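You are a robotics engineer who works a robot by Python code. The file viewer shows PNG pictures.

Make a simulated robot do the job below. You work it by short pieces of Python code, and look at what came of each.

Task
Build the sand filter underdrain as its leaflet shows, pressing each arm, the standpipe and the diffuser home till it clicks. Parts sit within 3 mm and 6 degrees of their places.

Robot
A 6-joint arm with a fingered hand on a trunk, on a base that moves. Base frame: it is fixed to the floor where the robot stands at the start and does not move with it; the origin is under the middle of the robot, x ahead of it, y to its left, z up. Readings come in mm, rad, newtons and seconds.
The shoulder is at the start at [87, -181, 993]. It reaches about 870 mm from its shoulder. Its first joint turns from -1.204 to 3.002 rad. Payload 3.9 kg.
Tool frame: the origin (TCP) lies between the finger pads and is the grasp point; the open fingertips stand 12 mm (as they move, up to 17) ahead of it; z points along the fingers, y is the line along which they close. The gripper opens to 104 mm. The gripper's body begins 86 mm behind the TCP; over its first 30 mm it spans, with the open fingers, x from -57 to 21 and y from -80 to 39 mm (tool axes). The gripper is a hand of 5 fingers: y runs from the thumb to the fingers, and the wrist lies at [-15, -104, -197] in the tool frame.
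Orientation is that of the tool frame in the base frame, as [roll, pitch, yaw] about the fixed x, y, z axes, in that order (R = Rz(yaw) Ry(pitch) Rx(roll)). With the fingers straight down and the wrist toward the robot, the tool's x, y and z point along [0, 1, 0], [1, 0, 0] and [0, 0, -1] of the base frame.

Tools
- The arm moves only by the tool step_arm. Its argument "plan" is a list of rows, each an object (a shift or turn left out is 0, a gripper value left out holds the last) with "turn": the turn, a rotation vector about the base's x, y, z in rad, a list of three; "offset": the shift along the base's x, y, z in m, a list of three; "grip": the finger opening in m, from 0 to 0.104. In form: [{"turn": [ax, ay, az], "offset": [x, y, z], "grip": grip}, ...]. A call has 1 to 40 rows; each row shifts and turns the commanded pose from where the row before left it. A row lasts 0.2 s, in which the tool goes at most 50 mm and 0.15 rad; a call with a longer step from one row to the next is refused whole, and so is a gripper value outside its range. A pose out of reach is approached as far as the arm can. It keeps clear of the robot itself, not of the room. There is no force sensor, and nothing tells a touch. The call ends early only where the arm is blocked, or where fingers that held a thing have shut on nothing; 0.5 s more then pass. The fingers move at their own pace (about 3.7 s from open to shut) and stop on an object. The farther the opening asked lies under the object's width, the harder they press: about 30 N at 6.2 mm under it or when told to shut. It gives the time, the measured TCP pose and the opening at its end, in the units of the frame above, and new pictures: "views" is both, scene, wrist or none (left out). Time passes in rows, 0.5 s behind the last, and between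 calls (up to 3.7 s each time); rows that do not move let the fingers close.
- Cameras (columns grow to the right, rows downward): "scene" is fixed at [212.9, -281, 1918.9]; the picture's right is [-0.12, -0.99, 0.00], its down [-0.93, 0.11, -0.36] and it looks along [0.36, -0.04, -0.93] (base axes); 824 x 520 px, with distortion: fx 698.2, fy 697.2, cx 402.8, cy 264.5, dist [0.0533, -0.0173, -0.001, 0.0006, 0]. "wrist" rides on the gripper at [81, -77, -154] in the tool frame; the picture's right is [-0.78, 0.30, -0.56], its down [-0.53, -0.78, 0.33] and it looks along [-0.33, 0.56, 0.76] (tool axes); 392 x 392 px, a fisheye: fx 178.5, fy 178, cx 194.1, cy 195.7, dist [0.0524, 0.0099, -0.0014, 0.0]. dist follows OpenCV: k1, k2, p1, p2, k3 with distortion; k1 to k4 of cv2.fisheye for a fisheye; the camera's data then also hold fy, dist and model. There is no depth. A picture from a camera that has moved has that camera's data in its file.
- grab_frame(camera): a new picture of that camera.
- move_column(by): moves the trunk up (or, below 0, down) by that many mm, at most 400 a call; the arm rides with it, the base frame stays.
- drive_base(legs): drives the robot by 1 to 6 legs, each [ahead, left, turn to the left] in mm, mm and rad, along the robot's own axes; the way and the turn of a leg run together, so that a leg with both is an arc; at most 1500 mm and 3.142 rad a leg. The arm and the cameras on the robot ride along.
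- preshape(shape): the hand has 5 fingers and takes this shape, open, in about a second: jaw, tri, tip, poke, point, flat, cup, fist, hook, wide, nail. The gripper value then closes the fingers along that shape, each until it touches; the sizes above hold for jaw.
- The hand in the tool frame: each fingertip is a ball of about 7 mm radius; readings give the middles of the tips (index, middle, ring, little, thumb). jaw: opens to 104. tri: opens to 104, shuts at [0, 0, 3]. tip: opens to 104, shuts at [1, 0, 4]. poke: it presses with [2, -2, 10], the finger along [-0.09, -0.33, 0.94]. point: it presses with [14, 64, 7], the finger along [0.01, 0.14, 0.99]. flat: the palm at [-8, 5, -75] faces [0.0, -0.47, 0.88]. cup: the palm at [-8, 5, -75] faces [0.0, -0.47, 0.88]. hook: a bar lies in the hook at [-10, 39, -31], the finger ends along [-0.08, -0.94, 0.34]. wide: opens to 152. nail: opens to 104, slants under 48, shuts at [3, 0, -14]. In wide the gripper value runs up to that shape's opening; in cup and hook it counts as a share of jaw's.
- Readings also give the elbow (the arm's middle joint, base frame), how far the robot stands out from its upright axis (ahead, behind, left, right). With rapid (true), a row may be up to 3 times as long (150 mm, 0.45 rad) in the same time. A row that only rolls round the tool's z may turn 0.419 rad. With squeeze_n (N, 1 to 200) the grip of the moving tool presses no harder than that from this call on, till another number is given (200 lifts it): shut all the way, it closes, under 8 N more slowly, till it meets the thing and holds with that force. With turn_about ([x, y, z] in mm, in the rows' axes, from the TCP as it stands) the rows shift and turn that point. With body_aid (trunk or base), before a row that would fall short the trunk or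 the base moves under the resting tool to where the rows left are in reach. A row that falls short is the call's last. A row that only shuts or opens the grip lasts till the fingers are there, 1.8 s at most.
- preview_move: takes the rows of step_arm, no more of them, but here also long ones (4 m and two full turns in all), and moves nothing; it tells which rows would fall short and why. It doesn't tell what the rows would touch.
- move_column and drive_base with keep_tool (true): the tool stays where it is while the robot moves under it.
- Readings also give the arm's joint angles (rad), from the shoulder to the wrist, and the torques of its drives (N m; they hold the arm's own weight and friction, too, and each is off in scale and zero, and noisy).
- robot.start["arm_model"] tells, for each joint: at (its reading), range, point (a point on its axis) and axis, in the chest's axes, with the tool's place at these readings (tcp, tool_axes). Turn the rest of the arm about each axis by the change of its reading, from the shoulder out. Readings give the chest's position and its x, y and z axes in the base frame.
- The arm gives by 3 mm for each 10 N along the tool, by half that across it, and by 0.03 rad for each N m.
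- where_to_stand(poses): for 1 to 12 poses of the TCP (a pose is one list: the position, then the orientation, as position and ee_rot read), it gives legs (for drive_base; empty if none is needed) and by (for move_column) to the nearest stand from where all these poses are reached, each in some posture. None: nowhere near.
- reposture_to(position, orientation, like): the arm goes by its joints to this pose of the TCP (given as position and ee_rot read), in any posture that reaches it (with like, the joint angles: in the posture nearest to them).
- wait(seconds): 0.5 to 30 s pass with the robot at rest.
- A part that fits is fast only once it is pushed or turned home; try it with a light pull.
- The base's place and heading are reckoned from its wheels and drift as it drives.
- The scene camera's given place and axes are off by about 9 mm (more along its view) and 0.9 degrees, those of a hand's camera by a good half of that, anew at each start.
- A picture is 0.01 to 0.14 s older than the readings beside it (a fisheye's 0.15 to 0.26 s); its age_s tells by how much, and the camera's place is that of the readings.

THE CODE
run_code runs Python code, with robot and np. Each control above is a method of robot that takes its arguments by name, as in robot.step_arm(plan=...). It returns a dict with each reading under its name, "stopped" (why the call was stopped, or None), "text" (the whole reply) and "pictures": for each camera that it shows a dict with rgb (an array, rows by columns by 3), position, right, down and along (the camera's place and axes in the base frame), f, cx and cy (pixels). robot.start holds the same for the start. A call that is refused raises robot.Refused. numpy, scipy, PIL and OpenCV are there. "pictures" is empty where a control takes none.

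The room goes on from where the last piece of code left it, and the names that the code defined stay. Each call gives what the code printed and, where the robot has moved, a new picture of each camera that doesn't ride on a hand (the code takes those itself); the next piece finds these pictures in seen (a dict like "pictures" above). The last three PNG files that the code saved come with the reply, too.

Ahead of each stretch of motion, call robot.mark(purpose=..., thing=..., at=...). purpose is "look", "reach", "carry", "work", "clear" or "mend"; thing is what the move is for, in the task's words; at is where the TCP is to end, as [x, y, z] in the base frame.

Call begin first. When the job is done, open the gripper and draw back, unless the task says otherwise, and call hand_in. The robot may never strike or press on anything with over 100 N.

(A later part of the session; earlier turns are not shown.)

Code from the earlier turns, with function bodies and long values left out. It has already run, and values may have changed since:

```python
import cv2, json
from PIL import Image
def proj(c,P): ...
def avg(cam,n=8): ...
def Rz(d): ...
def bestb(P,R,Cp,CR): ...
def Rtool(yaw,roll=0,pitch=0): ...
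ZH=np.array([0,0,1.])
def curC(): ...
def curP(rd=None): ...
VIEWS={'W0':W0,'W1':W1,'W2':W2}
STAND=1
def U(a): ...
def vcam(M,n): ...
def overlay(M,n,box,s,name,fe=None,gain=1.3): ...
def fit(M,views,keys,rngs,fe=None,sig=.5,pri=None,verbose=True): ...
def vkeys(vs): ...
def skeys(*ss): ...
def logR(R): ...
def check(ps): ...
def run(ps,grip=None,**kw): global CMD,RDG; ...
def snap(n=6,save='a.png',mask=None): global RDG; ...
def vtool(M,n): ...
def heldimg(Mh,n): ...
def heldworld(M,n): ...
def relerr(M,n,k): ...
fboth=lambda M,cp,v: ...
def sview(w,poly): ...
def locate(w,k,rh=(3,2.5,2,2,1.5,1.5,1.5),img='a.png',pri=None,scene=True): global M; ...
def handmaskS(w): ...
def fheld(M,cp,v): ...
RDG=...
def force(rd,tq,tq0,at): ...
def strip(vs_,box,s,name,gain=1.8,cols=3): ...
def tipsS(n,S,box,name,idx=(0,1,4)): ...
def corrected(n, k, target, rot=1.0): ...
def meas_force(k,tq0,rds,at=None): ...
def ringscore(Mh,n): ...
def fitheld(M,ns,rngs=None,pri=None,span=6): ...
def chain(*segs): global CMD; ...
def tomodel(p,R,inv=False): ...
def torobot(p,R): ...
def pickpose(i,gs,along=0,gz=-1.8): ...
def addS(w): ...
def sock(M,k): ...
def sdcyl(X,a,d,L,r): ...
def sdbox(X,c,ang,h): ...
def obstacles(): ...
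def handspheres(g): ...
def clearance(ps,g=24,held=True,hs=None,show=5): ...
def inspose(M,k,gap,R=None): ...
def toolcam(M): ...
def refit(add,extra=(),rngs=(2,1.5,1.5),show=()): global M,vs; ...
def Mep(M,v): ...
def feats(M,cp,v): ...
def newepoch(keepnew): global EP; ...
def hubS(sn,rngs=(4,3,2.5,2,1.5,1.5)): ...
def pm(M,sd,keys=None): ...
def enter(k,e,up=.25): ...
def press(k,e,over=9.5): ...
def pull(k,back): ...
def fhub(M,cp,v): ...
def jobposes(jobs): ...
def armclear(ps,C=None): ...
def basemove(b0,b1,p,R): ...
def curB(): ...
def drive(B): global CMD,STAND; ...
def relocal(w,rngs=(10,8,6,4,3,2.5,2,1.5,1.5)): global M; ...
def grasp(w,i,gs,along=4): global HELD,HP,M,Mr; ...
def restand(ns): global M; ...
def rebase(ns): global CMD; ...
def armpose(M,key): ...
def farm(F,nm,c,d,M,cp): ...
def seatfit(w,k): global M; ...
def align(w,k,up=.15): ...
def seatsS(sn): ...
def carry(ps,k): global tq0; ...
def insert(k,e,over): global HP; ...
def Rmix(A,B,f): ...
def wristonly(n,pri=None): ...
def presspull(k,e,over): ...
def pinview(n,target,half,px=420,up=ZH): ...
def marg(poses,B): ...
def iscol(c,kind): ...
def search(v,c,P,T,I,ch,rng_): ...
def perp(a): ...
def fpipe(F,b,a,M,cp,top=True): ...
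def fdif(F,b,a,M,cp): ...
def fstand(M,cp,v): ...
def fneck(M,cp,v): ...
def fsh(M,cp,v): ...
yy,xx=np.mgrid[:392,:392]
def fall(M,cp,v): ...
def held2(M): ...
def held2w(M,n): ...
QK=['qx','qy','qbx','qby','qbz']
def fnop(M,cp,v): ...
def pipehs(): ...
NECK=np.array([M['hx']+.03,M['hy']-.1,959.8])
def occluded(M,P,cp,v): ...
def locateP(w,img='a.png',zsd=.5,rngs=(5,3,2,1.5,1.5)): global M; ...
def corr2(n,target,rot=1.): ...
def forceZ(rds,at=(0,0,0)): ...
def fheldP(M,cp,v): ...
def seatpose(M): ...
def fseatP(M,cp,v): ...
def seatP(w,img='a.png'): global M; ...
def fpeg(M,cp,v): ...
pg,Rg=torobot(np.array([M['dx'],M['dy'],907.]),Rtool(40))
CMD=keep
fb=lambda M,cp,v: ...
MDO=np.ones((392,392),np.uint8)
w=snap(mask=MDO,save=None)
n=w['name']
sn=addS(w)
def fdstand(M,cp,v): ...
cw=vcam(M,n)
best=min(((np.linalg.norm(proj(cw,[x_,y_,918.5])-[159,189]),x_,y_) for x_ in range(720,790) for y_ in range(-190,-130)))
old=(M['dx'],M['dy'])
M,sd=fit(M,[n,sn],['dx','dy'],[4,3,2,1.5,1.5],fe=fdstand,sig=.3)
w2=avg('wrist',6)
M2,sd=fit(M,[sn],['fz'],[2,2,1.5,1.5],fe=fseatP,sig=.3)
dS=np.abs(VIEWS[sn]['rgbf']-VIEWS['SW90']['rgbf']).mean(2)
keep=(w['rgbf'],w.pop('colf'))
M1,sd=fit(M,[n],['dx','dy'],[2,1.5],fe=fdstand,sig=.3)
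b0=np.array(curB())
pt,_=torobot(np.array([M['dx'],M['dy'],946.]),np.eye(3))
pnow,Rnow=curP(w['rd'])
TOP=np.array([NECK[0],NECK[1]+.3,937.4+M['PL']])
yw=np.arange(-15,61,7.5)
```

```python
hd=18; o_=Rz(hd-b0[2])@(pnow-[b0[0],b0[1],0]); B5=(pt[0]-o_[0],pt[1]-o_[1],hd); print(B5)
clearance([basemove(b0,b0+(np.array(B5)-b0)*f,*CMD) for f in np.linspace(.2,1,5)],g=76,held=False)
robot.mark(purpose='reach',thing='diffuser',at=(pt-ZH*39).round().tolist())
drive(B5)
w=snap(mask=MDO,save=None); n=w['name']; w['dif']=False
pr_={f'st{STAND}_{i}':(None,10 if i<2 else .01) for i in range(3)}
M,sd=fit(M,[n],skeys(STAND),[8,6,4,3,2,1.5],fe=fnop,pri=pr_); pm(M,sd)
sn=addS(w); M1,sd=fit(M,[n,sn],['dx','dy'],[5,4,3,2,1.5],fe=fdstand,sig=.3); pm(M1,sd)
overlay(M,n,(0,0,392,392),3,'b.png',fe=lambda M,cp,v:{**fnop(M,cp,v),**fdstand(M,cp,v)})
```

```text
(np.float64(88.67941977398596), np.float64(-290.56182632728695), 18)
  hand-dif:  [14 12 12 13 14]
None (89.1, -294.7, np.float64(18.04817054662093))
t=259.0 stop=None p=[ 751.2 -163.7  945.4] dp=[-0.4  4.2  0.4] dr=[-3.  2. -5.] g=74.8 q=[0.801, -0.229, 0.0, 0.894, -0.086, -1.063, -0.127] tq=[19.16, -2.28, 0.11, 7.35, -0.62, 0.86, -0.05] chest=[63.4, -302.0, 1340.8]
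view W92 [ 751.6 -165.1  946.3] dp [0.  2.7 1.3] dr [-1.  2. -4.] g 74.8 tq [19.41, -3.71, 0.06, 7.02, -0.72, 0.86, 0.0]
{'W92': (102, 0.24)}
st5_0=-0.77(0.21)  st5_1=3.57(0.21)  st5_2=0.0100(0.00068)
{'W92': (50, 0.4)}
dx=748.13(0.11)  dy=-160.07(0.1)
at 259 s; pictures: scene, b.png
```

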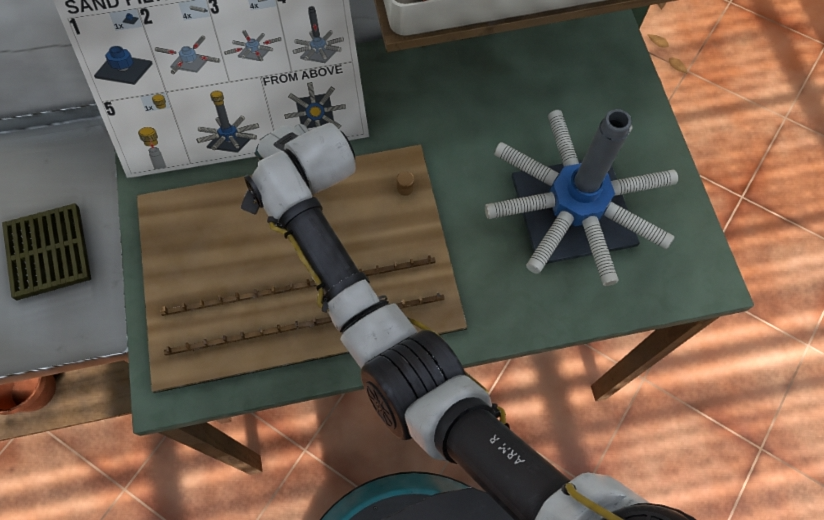

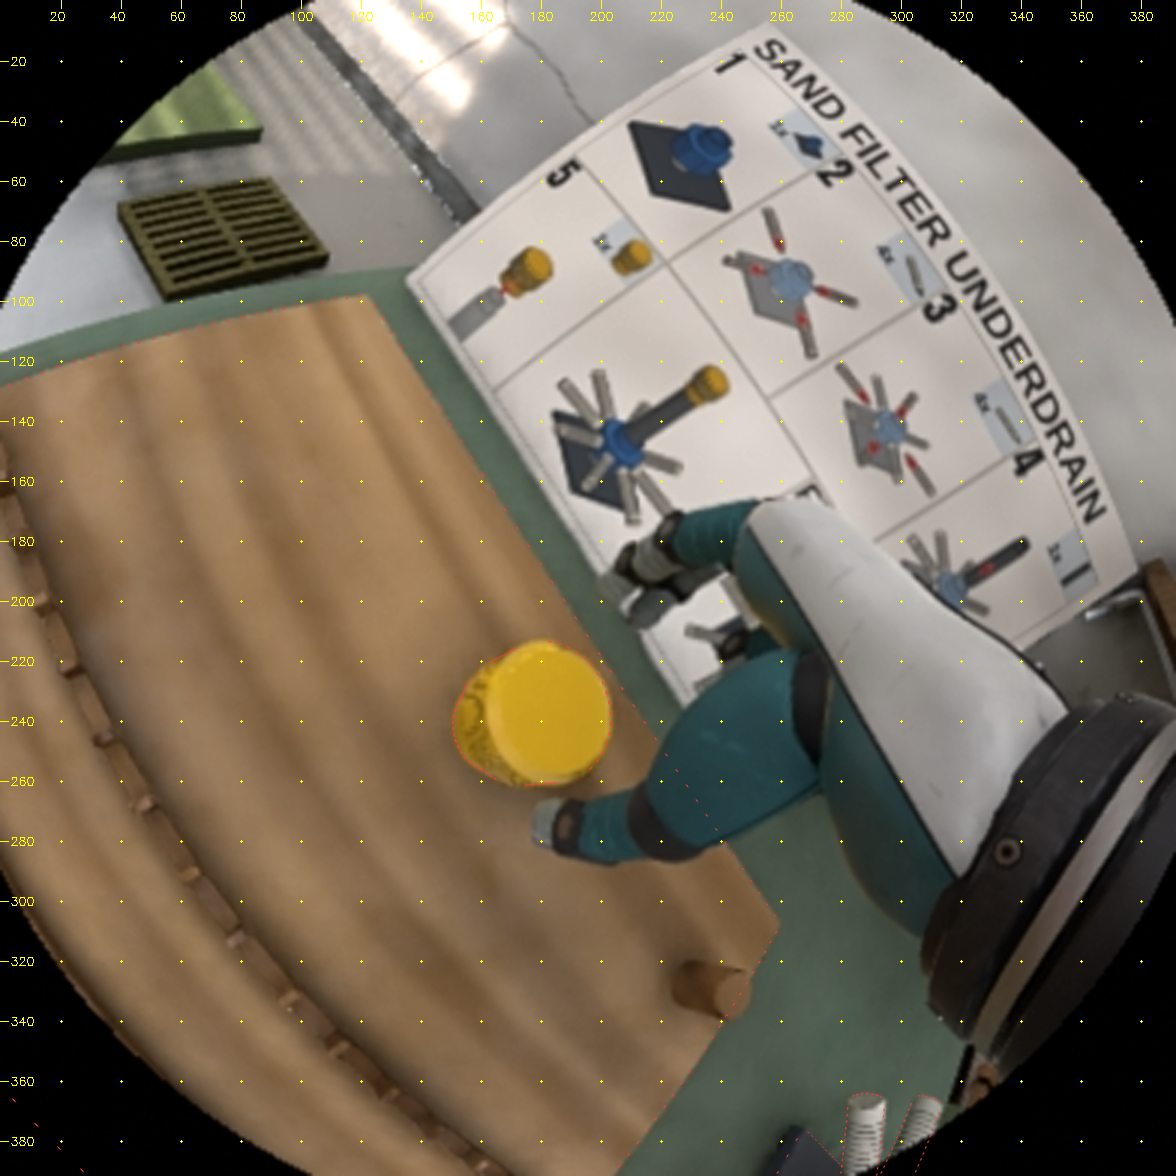

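```python
M['dx'],M['dy']=M1['dx'],M1['dy']
pv,Rv=torobot(*vtool(M,n)); pg,Rg=torobot(np.array([M['dx'],M['dy'],907.]),Rtool(33)); pg=pg-Rg[:,1]*.3+Rg[:,0]*.3
print('to go',pg-pv,logR(Rg@Rv.T))
CMD=[pv-np.array([.3,.2,.6]),Rv]
ps=[(pg+(CMD[0]-pg)*[f*f,f*f,f],Rg) for f in (.8,.5,.22,.06,0)]; t=check(ps); assert 'every row' in t['text']
run(ps)
w=snap(mask=MDO,save=None); n=w['name']; w['dif']=False
fe2=lambda M,cp,v:{**fnop(M,cp,v),**fdstand(M,cp,v)}
M,sd=fit(M,[n],vkeys([n]),[4,3,2,1.5,1.5],fe=fe2,pri={f'{n}_{i}':(0,.7 if i<3 else .002) for i in range(6)}); pm(M,sd)
pv,Rv=torobot(*vtool(M,n)); er=pv-pg; print('error at grasp',er,er@Rg)
overlay(M,n,(130,165,260,295),7,'b.png',fe=fdstand)
```

```text
to go [ -0.243   0.599 -39.261] [ 0.001 -0.002 -0.001]
margins [0.18 0.18 0.19 0.19 0.19]
every row is in reach
fingertips at the last pose, as now bent (base frame): [[785.0, -131.0, 903.0], [794.0, -146.0, 903.0], [758.0, -188.0, 962.0], [763.0, -198.0, 969.0], [713.0, -188.0, 904.0]]
t=260.7 stop=None p=[ 751.1 -161.8  905.6] dp=[-0.2  2.7 -1.4] dr=[-1.  4.  0.] g=74.8 q=[0.808, -0.22, 0.0, 0.749, -0.082, -0.925, -0.119] tq=[19.55, -2.79, 0.2, 7.32, -0.62, 0.89, 0.02] chest=[63.5, -304.9, 1341.1]
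view W93 [ 751.1 -162.1  905.6] dp [-0.2  2.5 -1.4] dr [-1.  3.  1.] g 74.8 tq [18.73, -3.11, -0.07, 7.27, -0.69, 0.82, 0.02]
{'W93': (105, 0.12)}
W93_0=0.22(0.18)  W93_1=-0.11(0.18)  W93_2=0.50(0.15)  W93_3=0.0005(0.00073)  W93_4=-0.0009(0.0014)  W93_5=-0.0011(0.00097)
error at grasp [-0.003  2.355 -0.915] [1.989 1.26  0.915]
at 261 s; pictures: scene, b.png
```

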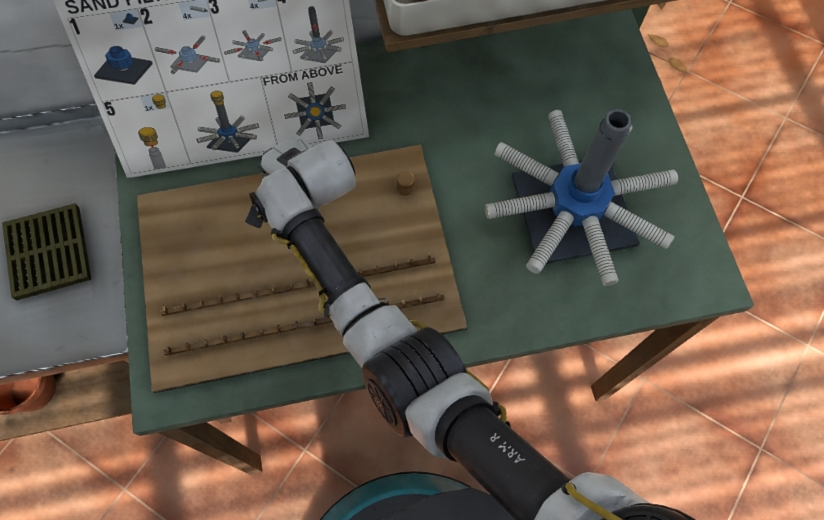

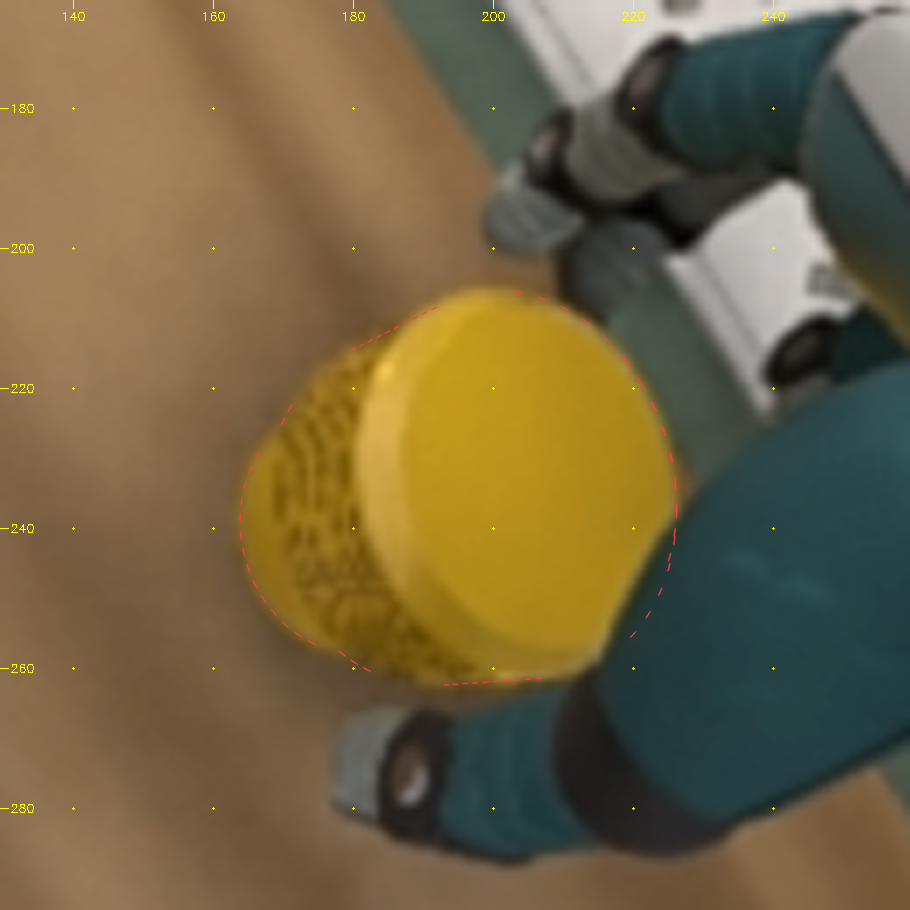

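```python
pq=pg-np.r_[er[:2]*.9,0]
run([(pq,Rg)]*2,grip=[68,0],squeeze_n=26)
DIF=False
MDC=np.ones((392,392),np.uint8)
cv2.fillPoly(MDC,[np.array([(193,200),(197,186),(215,167),(248,160),(275,162),(340,215),(392,225),(392,392),(330,392),(303,335),(275,285),(268,268),(232,290),(205,284),(180,278),(177,258),(188,251),(212,253),(222,232),(236,216),(226,209),(210,204),(195,206)],np.int32)],0)
MDC[np.hypot(xx-194,yy-196)>208]=0
def fheldD(M,cp,v): return fdif({},*held2w(M,v['name']),M,cp)
w=snap(mask=MDC,save=None); n=w['name']; print(RDG['fingertips']); w['dif']=True
M,sd=fit(M,[n],vkeys([n]),[4,3,2,1.5,1.5],fe=fnop,pri={f'{n}_{i}':(0,.7 if i<3 else .002) for i in range(6)}); pm(M,sd); w['dif']=False
p_,R_=vtool(M,n); b_=R_.T@(np.array([M['dx'],M['dy'],M['bz']])-p_); t_=R_.T@(np.array([M['dx'],M['dy'],p_[2]])-p_)
M.update(qx=t_[0],qy=t_[1],qbx=b_[0],qby=b_[1],qbz=b_[2]); print('as it stood',t_,b_); QZ=b_[2]
M1,sd=fit(M,[n],['dx','dy'],[3,2,1.5,1.5],fe=fdstand,sig=.3); pm(M1,sd); print('upright on the board:',R_.T@(np.array([M1['dx'],M1['dy'],M['bz']])-p_))
M,sd=fit(M,[n],QK,[3,2,1.5,1.5],fe=fheldD,sig=.3,pri={'qbz':(QZ,.3)}); pm(M,sd); w['held2']={g:M[g] for g in QK}
overlay(M,n,(130,165,260,295),7,'b.png',fe=fheldD)
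```

```text
t=263.1 stop=None p=[ 752.8 -165.   907.9] dp=[1.5 1.7 0.9] dr=[-1.  3.  0.] g=44.4 q=[0.805, -0.216, 0.0, 0.759, -0.077, -0.932, -0.122] tq=[19.12, -3.41, -0.06, 7.18, -0.63, 0.79, 0.02] chest=[63.6, -304.9, 1341.1]
view W94 [ 752.3 -164.9  907.4] dp [1.  1.8 0.4] dr [-0.  3.  1.] g 44.4 tq [19.23, -3.4, -0.09, 7.2, -0.62, 0.83, 0.02]
[[8.9, 31.5, 4.1], [-8.8, 30.7, 4.3], [-25.7, -5.5, -64.3], [-37.1, -6.2, -69.0], [0.1, -33.4, 3.7]]
{'W94': (73, 0.12)}
W94_0=-0.33(0.28)  W94_1=-0.01(0.43)  W94_2=-0.67(0.17)  W94_3=0.0003(0.0012)  W94_4=-0.0001(0.0016)  W94_5=0.0001(0.0011)
as it stood [ 0.333 -0.102  0.001] [ 0.274 -0.008 41.079]
{'W94': (42, 0.2)}
dx=748.46(0.095)  dy=-160.50(0.11)
upright on the board: [-0.263  0.034 41.079]
{'W94': (41, 0.23)}
qx=0.00(0.23)  qy=-0.27(0.32)  qbx=-0.31(0.22)  qby=0.07(0.25)  qbz=40.95(0.27)
at 264 s; pictures: scene, b.png
```

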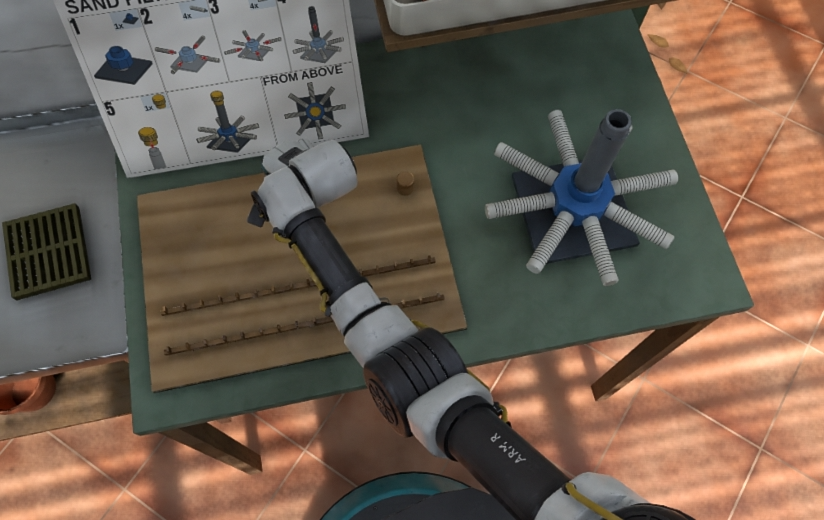

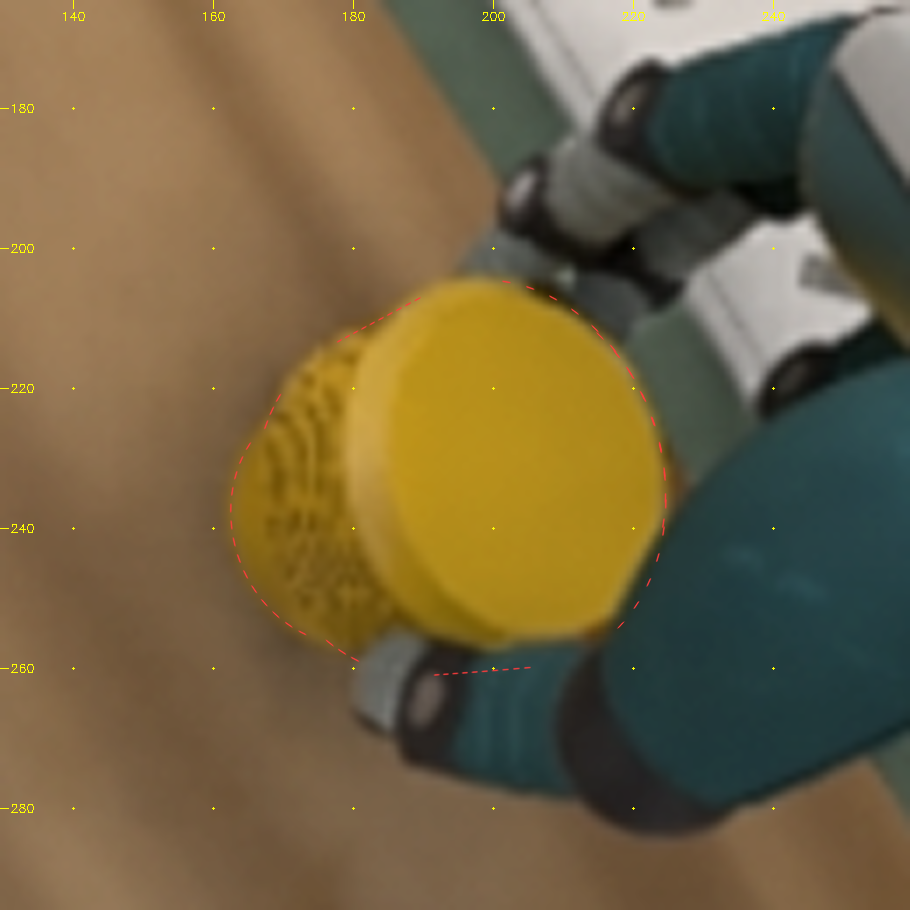

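```python
CMD[0]=CMD[0]+[0,1.4,-.5]
def difhs():
    b,a=held2(M); e1,e2=perp(a); an=np.arange(12)*np.pi/6; ring=np.cos(an)[:,None]*e1+np.sin(an)[:,None]*e2
    return np.vstack([b+a*2+20.5*ring,b+a*26+26*ring,b+a*50+26*ring]),np.r_[[2.]*12,[3.]*24]
Re=Rtool(40); b_,a_=held2(M); pe,Re=torobot(TOP+ZH*7-Re@b_,Re); ps_,Rs_=CMD; print(pe)
ps=chain(([(ps_+ZH*28,Rs_)],dict(v=13,nmin=3)),([(ps_+np.array([-8,-22,75.]),Rs_),(pe+np.array([8,95,14.]),Re),(pe+ZH*17,Re)],dict(v=33)),([(pe,Re)],dict(v=7,nmin=3,ease=False)))
print(len(ps)); clearance(ps,g=54,hs=difhs()); armclear(ps); t=check(ps+[(pe-ZH*40,Re)])
```

```text
[ 696.06  -625.029 1175.647]
25
  part-table:  [-3  3 13 20 28 47 72 91 99 99 99 99 99 99 99 99 99 99 99 99 99 99 99 99 99]
  part-seatedpipe:  [99 99 99 99 99 99 99 99 99 99 99 99 99 99 99 99 93 70 45 23 21 22 17 11  5]
  hand-table:  [25 31 41 48 56 75 99 99 99 99 99 99 99 99 99 99 99 99 99 99 99 99 99 99 99]
  hand-seatedpipe:  [99 99 99 99 99 99 99 99 99 99 99 99 99 99 99 99 92 75 61 51 50 51 47 41 36]
margins [0.19 0.19 0.18 0.18 0.18 0.2  0.23 0.28 0.34 0.4  0.39 0.34 0.29 0.26 0.25 0.24 0.25 0.26 0.3  0.36 0.34 0.29 0.29 0.28 0.28 0.27]
every row is in reach
fingertips at the last pose, as now bent (base frame): [[715.0, -598.0, 1132.0], [725.0, -612.0, 1132.0], [707.0, -648.0, 1200.0], [714.0, -658.0, 1205.0], [670.0, -646.0, 1133.0]]
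at 264 s; pictures: scene
```

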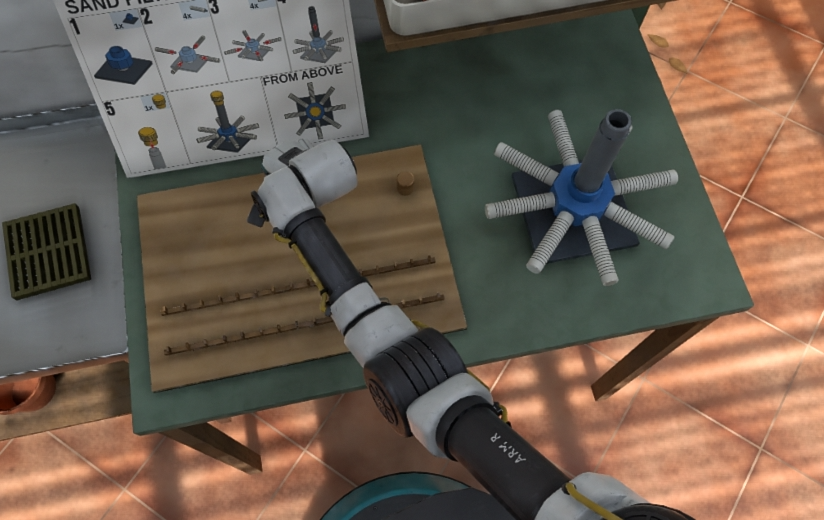

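```python
M.update(tx_=0.,ty_=.3,fz=937.4)
def fpipeonly(M,cp,v):
    F=fseatP(M,cp,v); F.pop('Pi',None); return F
def locateD(w,img='a.png',zsd=.5,rngs=(5,3,2,1.5,1.5)):
    global M
    n=w['name']; b,a=held2w(M,n); dcyl=[(b,a,M['DL'],M['Dr']+1.5),(b+a*M['DC'],a,M['DL']-M['DC'],M['DR']+1.5)]
    w['cyl']=dcyl+[(np.r_[NECK[:2],937.],ZH,191,M['PR']+2)]
    pv_={f'{n}_{i}':(0,1.2 if i<3 else .002) for i in range(6)}
    M,sd=fit(M,[n],vkeys([n]),[5,4,3,2,1.5],fe=fhub,pri=pv_); pm(M,sd)
    w['cyl']=dcyl+[(np.r_[NECK[:2],937.],ZH,168,M['PR']-.3)]
    M,sd=fit(M,[n],vkeys([n]),[1.5,1.5],fe=lambda M,cp,v:{**{k_:f for k_,f in fhub(M,cp,v).items() if k_!='hi'},**fpipeonly(M,cp,v)},pri=pv_); pm(M,sd)
    sn=sview(w,[(0,0),(1,1),(0,1)]); VIEWS[sn]['mask']=handmaskS(w); w['cyl']=[]
    M,sd=fit(M,[n,sn],QK,list(rngs),fe=fheldD,sig=.3,pri={'qbz':(QZ,zsd)}); pm(M,sd); w['held2']={g:M[g] for g in QK}
    b,a=held2w(M,n); e=b-TOP; print('collar rel pipe top',e.round(2),'tilt deg',np.degrees(a[:2]).round(2))
    for nn in (n,sn):
        M1,_=fit(M,[nn],QK,[1.5,1.5],fe=fheldD,sig=.3,pri={'qbz':(M['qbz'],.01),'qx':(M['qx'],1),'qy':(M['qy'],1)},verbose=False); b1,a1=held2w(M1,n); print('  ',nn,'alone',(b1-TOP).round(2),np.degrees(a1[:2]).round(2),np.array([M1[g] for g in QK]).round(2))
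    if img:
        fe=lambda M,cp,v:{**fheldD(M,cp,v),**fpipeonly(M,cp,v)}; ims=[]
        for nn in (n,sn):
            u,v_=proj(vcam(M,nn),b+a*10).astype(int); overlay(M,nn,(u-55,v_-55,u+55,v_+55),8,'t.bmp',fe=fe); ims.append(np.array(Image.open('t.bmp')))
        Image.fromarray(np.hstack(ims)).save(img)
    return e,a
robot.mark(purpose='carry',thing='diffuser',at=pe.round().tolist())
r1=run(ps); w=snap(mask=MDC,save=None); print(RDG['fingertips']); tq0=np.mean([r1['joint torques'],RDG['joint torques']],0)
e,a=locateD(w); sn='S'+w['name']; VIEWS[sn]['cyl']=[(np.r_[NECK[:2],937.],ZH,250,30)]; hubS(sn); VIEWS[sn]['cyl']=[]
```

```text
t=269.7 stop=None p=[ 695.2 -626.  1176.2] dp=[-0.9 -1.   0.6] dr=[-1. -2.  0.] g=44.1 q=[0.538, 1.119, 0.0, 1.639, 1.332, -1.51, -0.258] tq=[11.1, 12.67, -0.12, 3.83, -0.46, 0.9, 0.05] chest=[61.9, -308.5, 1340.3]
view W95 [ 695.4 -626.  1175.9] dp [-0.7 -1.   0.2] dr [-1. -2. -0.] g 44.1 tq [11.28, 12.38, 0.16, 3.46, -0.47, 0.81, -0.01]
[[8.9, 31.5, 4.1], [-8.8, 30.7, 4.3], [-24.9, -4.2, -66.7], [-36.8, -5.5, -71.4], [0.1, -33.4, 3.7]]
{'W95': (375, 0.22)}
W95_0=0.41(0.47)  W95_1=0.66(0.44)  W95_2=0.40(0.47)  W95_3=0.0005(0.0016)  W95_4=0.0002(0.0017)  W95_5=-0.0015(0.00078)
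{'W95': (429, 0.23)}
W95_0=0.52(0.35)  W95_1=0.66(0.26)  W95_2=0.25(0.45)  W95_3=0.0003(0.0011)  W95_4=0.0004(0.0013)  W95_5=-0.0015(0.00077)
{'W95': (40, 0.24), 'SW95': (42, 0.21)}
qx=-0.20(0.19)  qy=0.60(0.24)  qbx=0.45(0.21)  qby=-0.30(0.18)  qbz=40.94(0.24)
collar rel pipe top [-0.84  0.02  7.5 ] tilt deg [1.45 0.14]
   W95 alone [-0.87 -0.4   7.5 ] [1.56 0.81] [-0.19  0.68  0.15 -0.59 40.93]
   SW95 alone [-0.93  0.47  7.5 ] [ 1.73 -0.93] [-0.52  0.48  0.86 -0.08 40.93]
{'SW95': (875, 0.13)}
hub by scene [0.04, -0.04, 0.0]
at 270 s; pictures: scene, a.png
```

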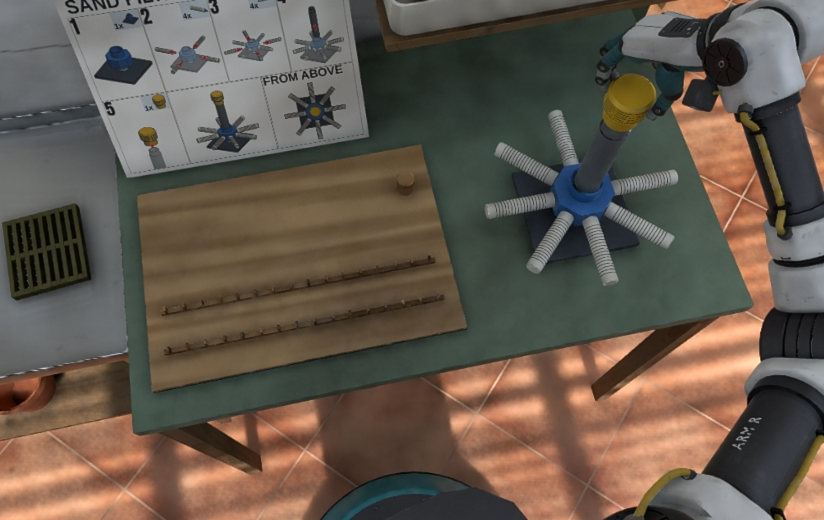

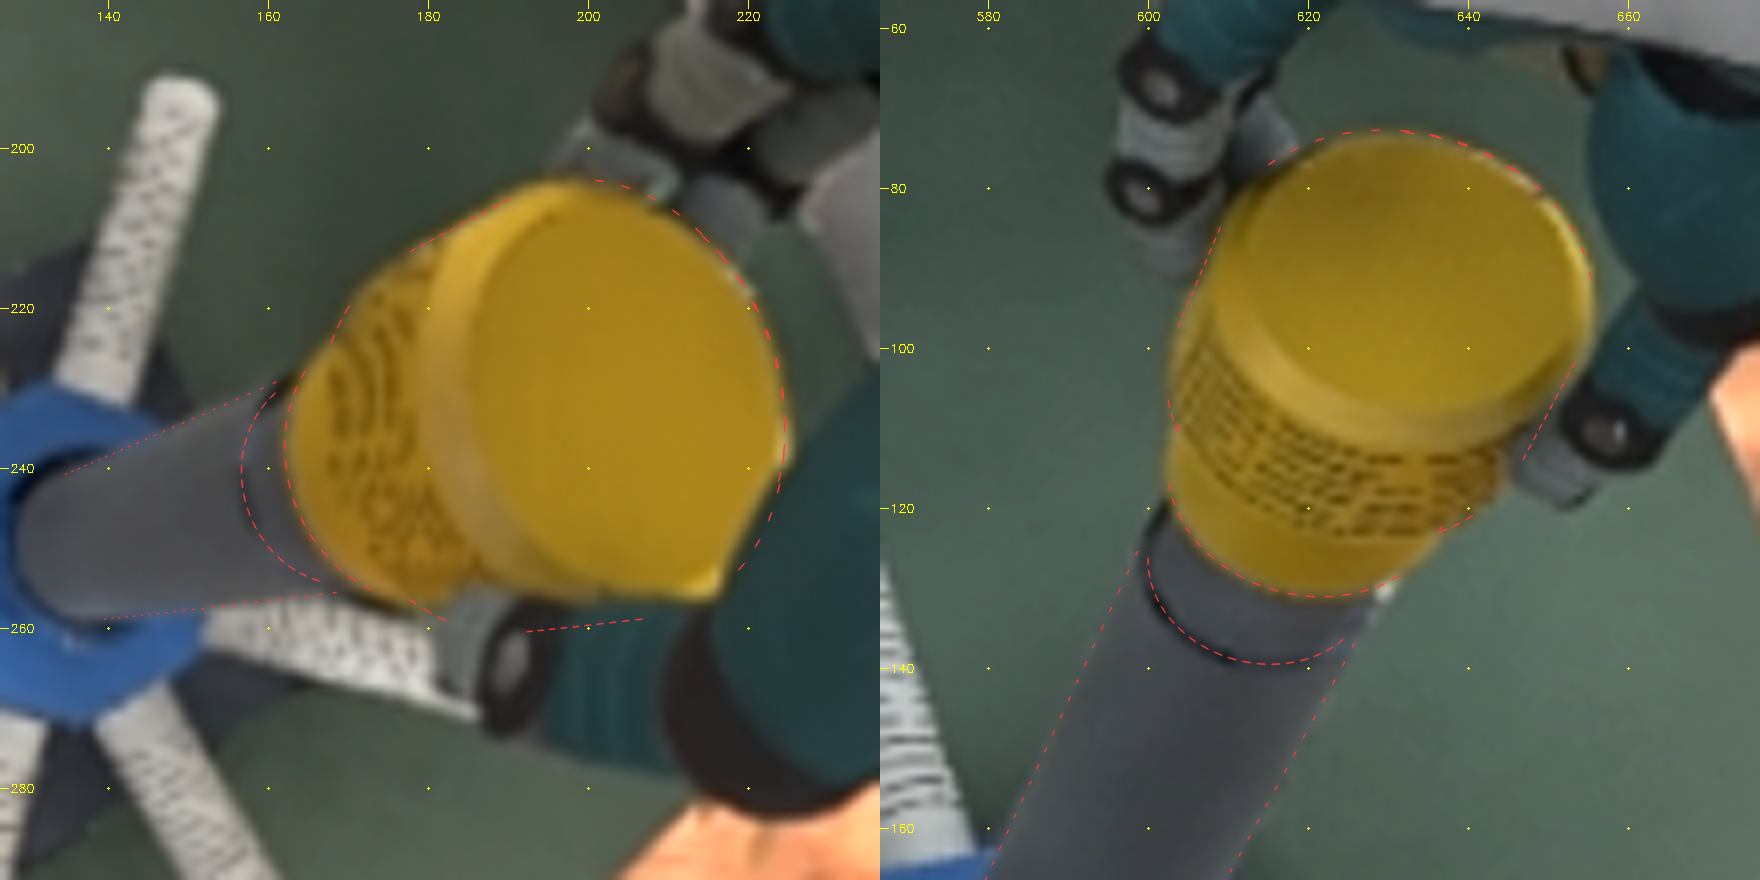

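```python
pn,Rn=corr2(w['name'],TOP+np.array([-.3,0,e[2]]),rot=.35); pq=CMD[0].copy(); D=e[2]+4
robot.mark(purpose='work',thing='diffuser',at=(pn-ZH*(e[2]+20)).round().tolist())
r1=run([(pq+(pn-pq)*min(1,2.5*f)-ZH*D*f,Rmix(CMD[1],Rn,min(1,2.5*f))) for f in (.2,.45,.62,.8,1)])
w=snap(mask=MDC,save=None); e,a=locateD(w,rngs=(3,2,1.5,1.5),zsd=1.5); F=forceZ([r1,RDG])
```

```text
t=271.5 stop=None p=[ 696.7 -625.7 1163.7] dp=[ 0.5 -0.6 -0.4] dr=[-2. -3.  0.] g=44.1 q=[0.485, 1.138, 0.0, 1.651, 1.344, -1.456, -0.26] tq=[10.75, 12.9, 0.03, 3.65, -0.38, 0.89, 0.02] chest=[61.9, -308.5, 1340.3]
view W96 [ 696.8 -625.6 1164.2] dp [ 0.5 -0.5  0. ] dr [-2. -4. -1.] g 44.1 tq [11.4, 12.69, 0.07, 3.26, -0.46, 0.82, 0.02]
{'W96': (373, 0.25)}
W96_0=-1.36(0.45)  W96_1=-0.27(0.42)  W96_2=-0.18(0.45)  W96_3=0.0002(0.0016)  W96_4=0.0012(0.0018)  W96_5=-0.0005(0.00078)
{'W96': (433, 0.27)}
W96_0=-1.17(0.3)  W96_1=-0.16(0.24)  W96_2=-0.35(0.44)  W96_3=-0.0003(0.001)  W96_4=0.0017(0.0011)  W96_5=-0.0006(0.00078)
{'W96': (41, 0.24), 'SW96': (41, 0.35)}
qx=-0.25(0.23)  qy=0.67(0.31)  qbx=0.60(0.23)  qby=-0.63(0.18)  qbz=40.60(0.29)
collar rel pipe top [-1.12 -0.51 -4.47] tilt deg [1.53 0.33]
   W96 alone [-1.11 -0.59 -4.47] [0.98 0.47] [ 0.01  0.39  0.53 -0.67 40.6 ]
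   SW96 alone [-1.2  -0.45 -4.48] [2.23 0.09] [-0.61  0.92  0.69 -0.65 40.6 ]
force on hand [ 0.1 -0.  -0. ] sd [0.5 0.3 0.7] res [-0.2  0.8 -0.8  0.5  0.2 -0.1]
at 272 s; pictures: scene, a.png
```

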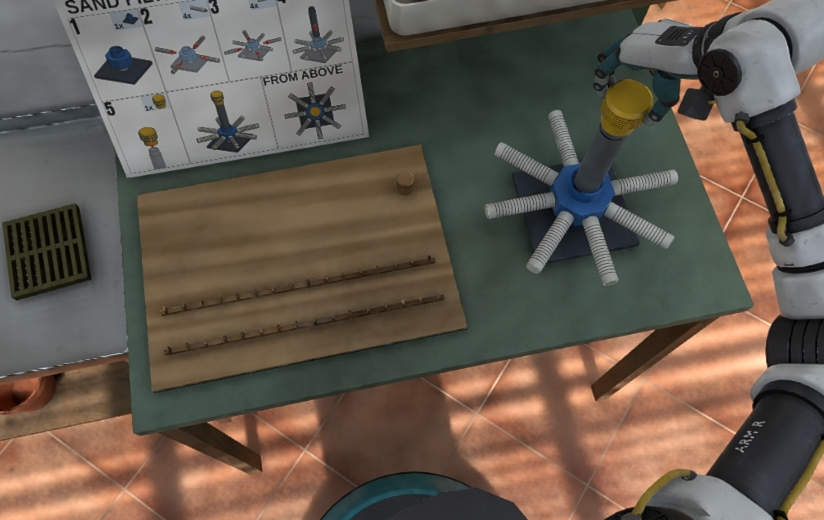

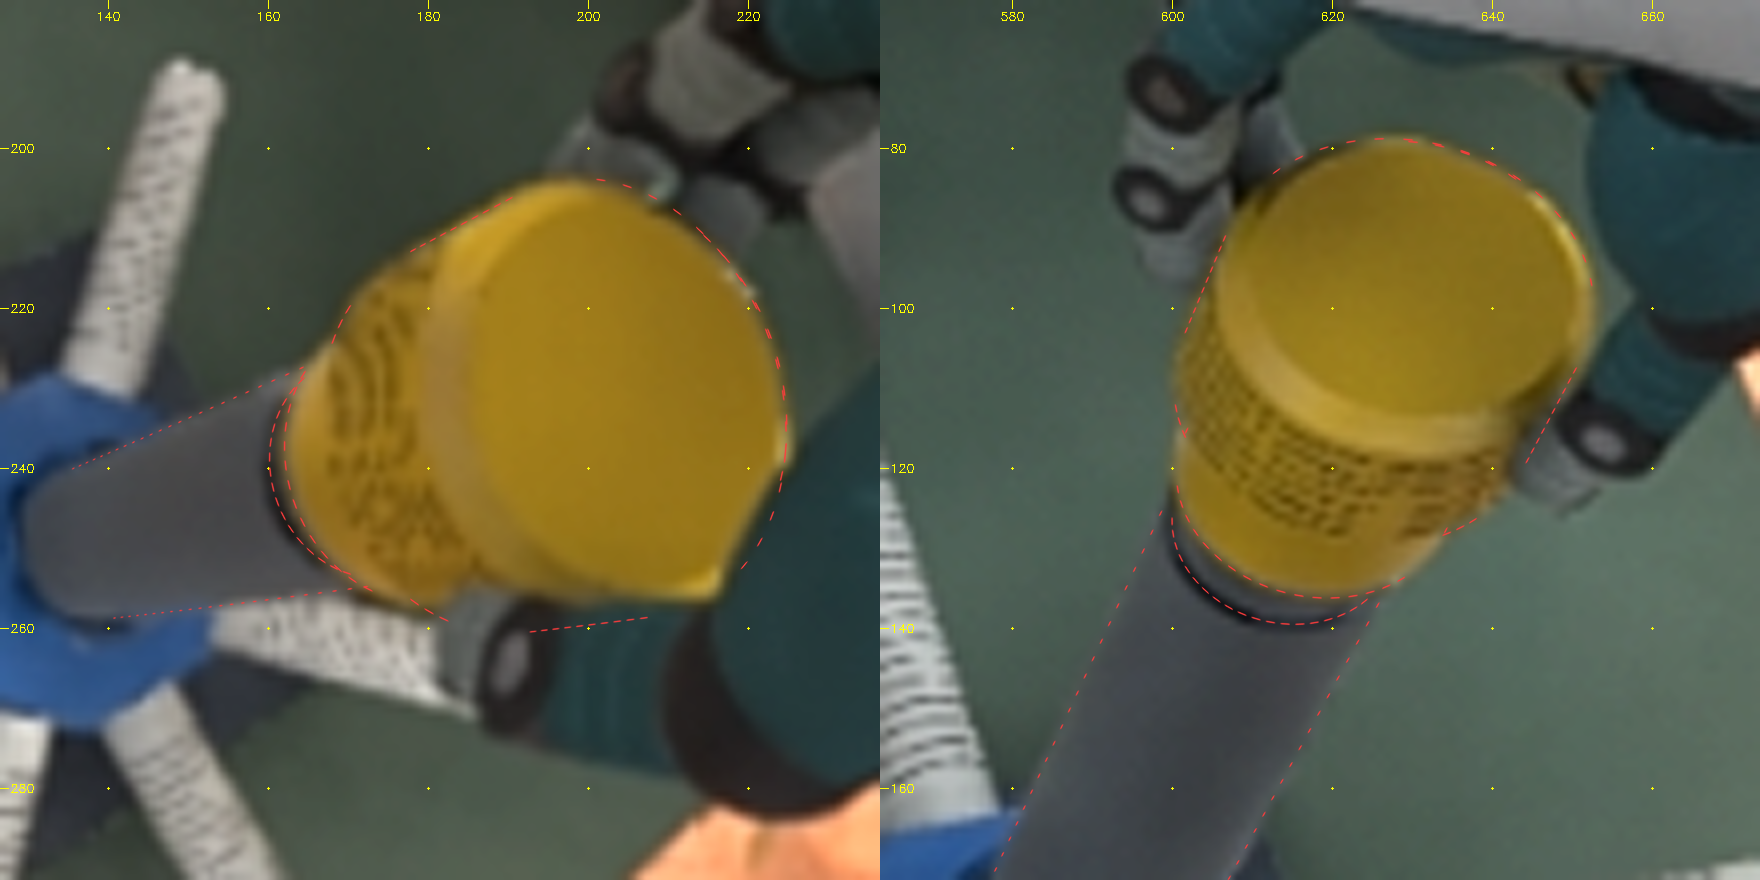

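```python
pq=CMD[0]+np.array([.4,.3,0]); D=M['PS']+e[2]; over=7.5
r1=run([(pq-ZH*x,CMD[1]) for x in (3,9,D,D+over*.4,D+over*.75,D+over)])
w=snap(mask=MDC,save=None); w['capped']=True; w['S']['capped']=True; e,a=locateD(w,rngs=(3,2,1.5,1.5),zsd=3); F=forceZ([r1,RDG]); print(RDG['fingertips'])
```

```text
t=273.3 stop=None p=[ 695.8 -623.9 1147.7] dp=[-0.8  0.9  6.4] dr=[-5. -7. -3.] g=44.1 q=[0.435, 1.138, 0.0, 1.653, 1.34, -1.403, -0.269] tq=[6.66, 10.53, -0.01, 2.41, -0.14, 0.11, -0.08] chest=[61.4, -308.4, 1340.4]
view W97 [ 697.  -625.7 1147. ] dp [ 0.4 -0.9  5.6] dr [-4. -7. -5.] g 44.1 tq [6.6, 9.73, 0.26, 2.88, 0.03, -0.14, -0.02]
{'W97': (364, 0.24)}
W97_0=-1.40(0.42)  W97_1=0.88(0.39)  W97_2=-0.33(0.4)  W97_3=0.0011(0.0016)  W97_4=0.0008(0.0018)  W97_5=0.0005(0.00076)
{'W97': (398, 0.25)}
W97_0=-1.34(0.41)  W97_1=0.56(0.28)  W97_2=-0.39(0.4)  W97_3=0.0023(0.0012)  W97_4=0.0010(0.0017)  W97_5=0.0005(0.00076)
{'W97': (41, 0.22), 'SW97': (37, 0.65)}
qx=-0.31(0.23)  qy=0.65(0.32)  qbx=0.40(0.25)  qby=-0.86(0.2)  qbz=39.91(0.32)
collar rel pipe top [ -0.95  -0.23 -21.05] tilt deg [1.46 0.65]
   W97 alone [ -0.91  -0.01 -21.05] [0.29 0.31] [ 0.17  0.03  0.54 -0.69 39.91]
   SW97 alone [ -0.07   0.27 -21.04] [ 0.73 -1.13] [-1.12  0.45  0.22  0.13 39.91]
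force on hand [ 0.5 -0.8  8.5] sd [0.5 0.3 0.7] res [-1.1  1.1  0.8  0.6  0.2 -1.6]
[[7.3, 30.7, 4.0], [-8.8, 30.7, 4.3], [-24.9, -4.2, -66.7], [-36.8, -5.5, -71.4], [-1.1, -33.5, 3.3]]
at 274 s; pictures: scene, a.png
```

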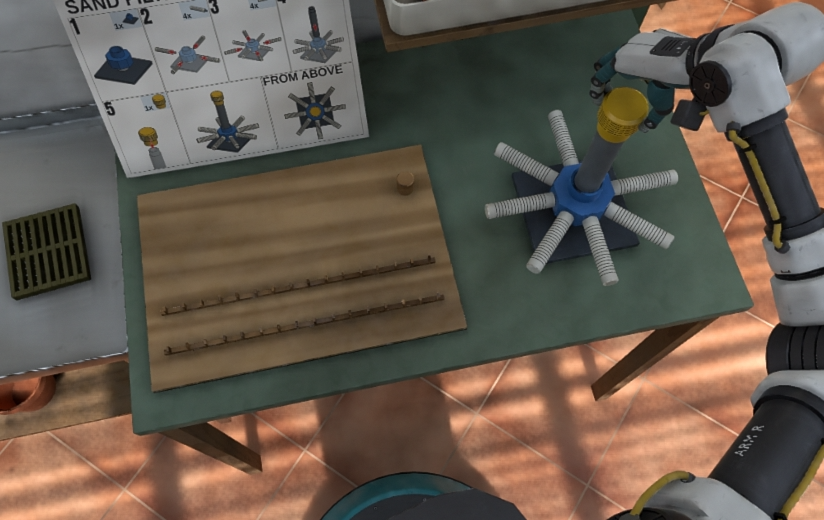

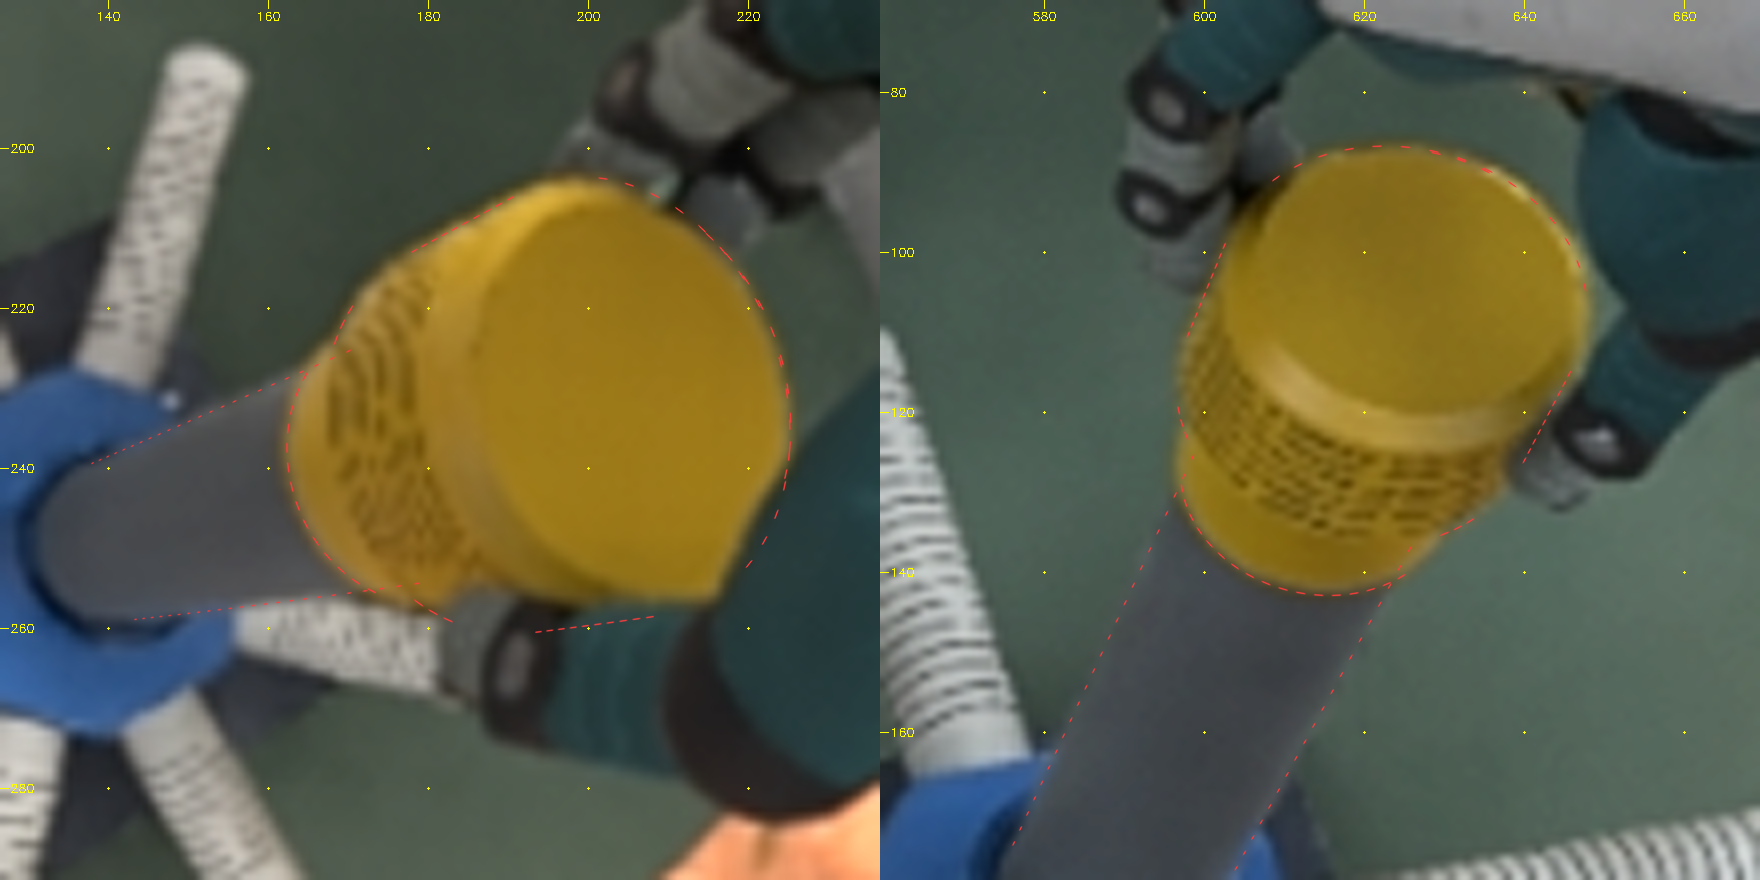

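```python
def fseatD(M,cp,v): return fdif({},TOP+np.array([M['ox'],M['oy'],M['oz']]),np.array([M['oa'],M['ob'],1.]),M,cp)
def depthD(w):
    sn='S'+w['name']; M1=dict(M,ox=0.,oy=0.,oz=-20.5,oa=0.,ob=0.); M1,sd=fit(M1,[sn],['oz'],[4,3,2,1.5,1.5],fe=fseatD,sig=.3); print('depth by scene, on the pipe axis',round(M1['oz'],2)); return M1['oz']
depthD(w)
pq=CMD[0].copy(); ptop=pq+ZH*6.3
r1=run([(pq+np.array([.3,-.3,-4.5])*f,CMD[1]) for f in (.5,1)]); w=snap(mask=MDC,save=None); w['capped']=w['S']['capped']=True; e,a=locateD(w,rngs=(3,2,1.5,1.5),zsd=3,img=None); F=forceZ([r1,RDG]); z1=depthD(w)
pq=CMD[0].copy(); pt=ptop+ZH*4.5
robot.mark(purpose='work',thing='diffuser',at=pt.round().tolist())
r1=run([(pq+(pt-pq)*f,CMD[1]) for f in (.25,.55,.8,1)]); w=snap(mask=MDC,save=None); w['capped']=w['S']['capped']=True; e,a=locateD(w,rngs=(3,2,1.5,1.5),zsd=3); F=forceZ([r1,RDG]); z2=depthD(w)
```

```text
{'SW97': (33, 0.23)}
depth by scene, on the pipe axis -20.73
t=274.5 stop=None p=[ 696.4 -625.8 1146.5] dp=[-0.5 -0.7  9.7] dr=[ -3. -12.  -5.] g=44.5 q=[0.438, 1.133, 0.0, 1.644, 1.335, -1.401, -0.278] tq=[3.82, 7.66, 0.07, 0.98, 0.0, -0.94, -0.16] chest=[59.4, -308.2, 1341.1]
view W98 [ 696.4 -626.1 1146.1] dp [-0.5 -1.   9.3] dr [ -4. -11.  -3.] g 44.5 tq [3.63, 7.26, -0.16, 0.7, -0.1, -1.05, -0.15]
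{'W98': (368, 0.27)}
W98_0=-0.13(0.41)  W98_1=0.55(0.39)  W98_2=-0.18(0.43)  W98_3=0.0001(0.0016)  W98_4=-0.0004(0.0017)  W98_5=-0.0013(0.00078)
{'W98': (410, 0.28)}
W98_0=0.00(0.4)  W98_1=0.32(0.26)  W98_2=-0.23(0.43)  W98_3=0.0009(0.0012)  W98_4=0.0001(0.0017)  W98_5=-0.0013(0.00078)
{'W98': (39, 0.21), 'SW98': (39, 0.29)}
qx=-0.42(0.22)  qy=0.66(0.28)  qbx=0.94(0.22)  qby=-0.64(0.19)  qbz=39.69(0.29)
collar rel pipe top [ -0.2   -0.33 -21.51] tilt deg [ 1.57 -0.19]
   W98 alone [ -0.2   -0.46 -21.51] [0.99 0.05] [-0.13  0.38  0.84 -0.72 39.69]
   SW98 alone [  0.04   0.24 -21.5 ] [ 1.44 -2.02] [-1.05  0.34  1.23 -0.09 39.69]
force on hand [ 0.5 -0.1 17. ] sd [0.5 0.3 0.7] res [ 1.3 -0.3  0.1  0.6 -0.4 -2.3]
{'SW98': (33, 0.26)}
depth by scene, on the pipe axis -20.63
t=276.1 stop=None p=[ 696.  -625.  1149.7] dp=[-0.6 -0.2 -2.4] dr=[-3. -3. -1.] g=44.0 q=[0.456, 1.133, 0.0, 1.653, 1.337, -1.426, -0.265] tq=[11.4, 13.43, 0.09, 3.72, -0.4, 1.11, 0.05] chest=[63.3, -309.7, 1340.8]
view W99 [ 696.4 -624.8 1150.2] dp [-0.3 -0.  -1.9] dr [-3. -2. -1.] g 44.0 tq [12.09, 13.43, -0.14, 3.83, -0.46, 1.04, 0.04]
{'W99': (368, 0.3)}
W99_0=-0.35(0.43)  W99_1=0.62(0.4)  W99_2=1.29(0.42)  W99_3=0.0005(0.0016)  W99_4=0.0005(0.0017)  W99_5=-0.0008(0.00078)
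{'W99': (410, 0.31)}
W99_0=-0.38(0.41)  W99_1=-0.01(0.29)  W99_2=1.21(0.42)  W99_3=0.0028(0.0013)  W99_4=0.0003(0.0017)  W99_5=-0.0008(0.00078)
{'W99': (39, 0.22), 'SW99': (42, 0.15)}
qx=-0.73(0.22)  qy=1.82(0.26)  qbx=0.83(0.23)  qby=-0.43(0.19)  qbz=42.24(0.27)
collar rel pipe top [ -0.74   0.8  -18.54] tilt deg [3.07 0.31]
   W99 alone [ -0.62   0.51 -18.54] [2.26 0.74] [-0.4   1.47  0.53 -0.52 42.24]
   SW99 alone [ -0.62   1.35 -18.54] [ 3.05 -0.89] [-1.05  1.68  1.17  0.02 42.24]
force on hand [ 0.1 -0.1 -1.9] sd [0.5 0.3 0.7] res [-0.7  1.2 -0.9  0.5  0.4  0.2]
{'SW99': (34, 0.52)}
depth by scene, on the pipe axis -18.88
at 277 s; pictures: scene, a.png
```

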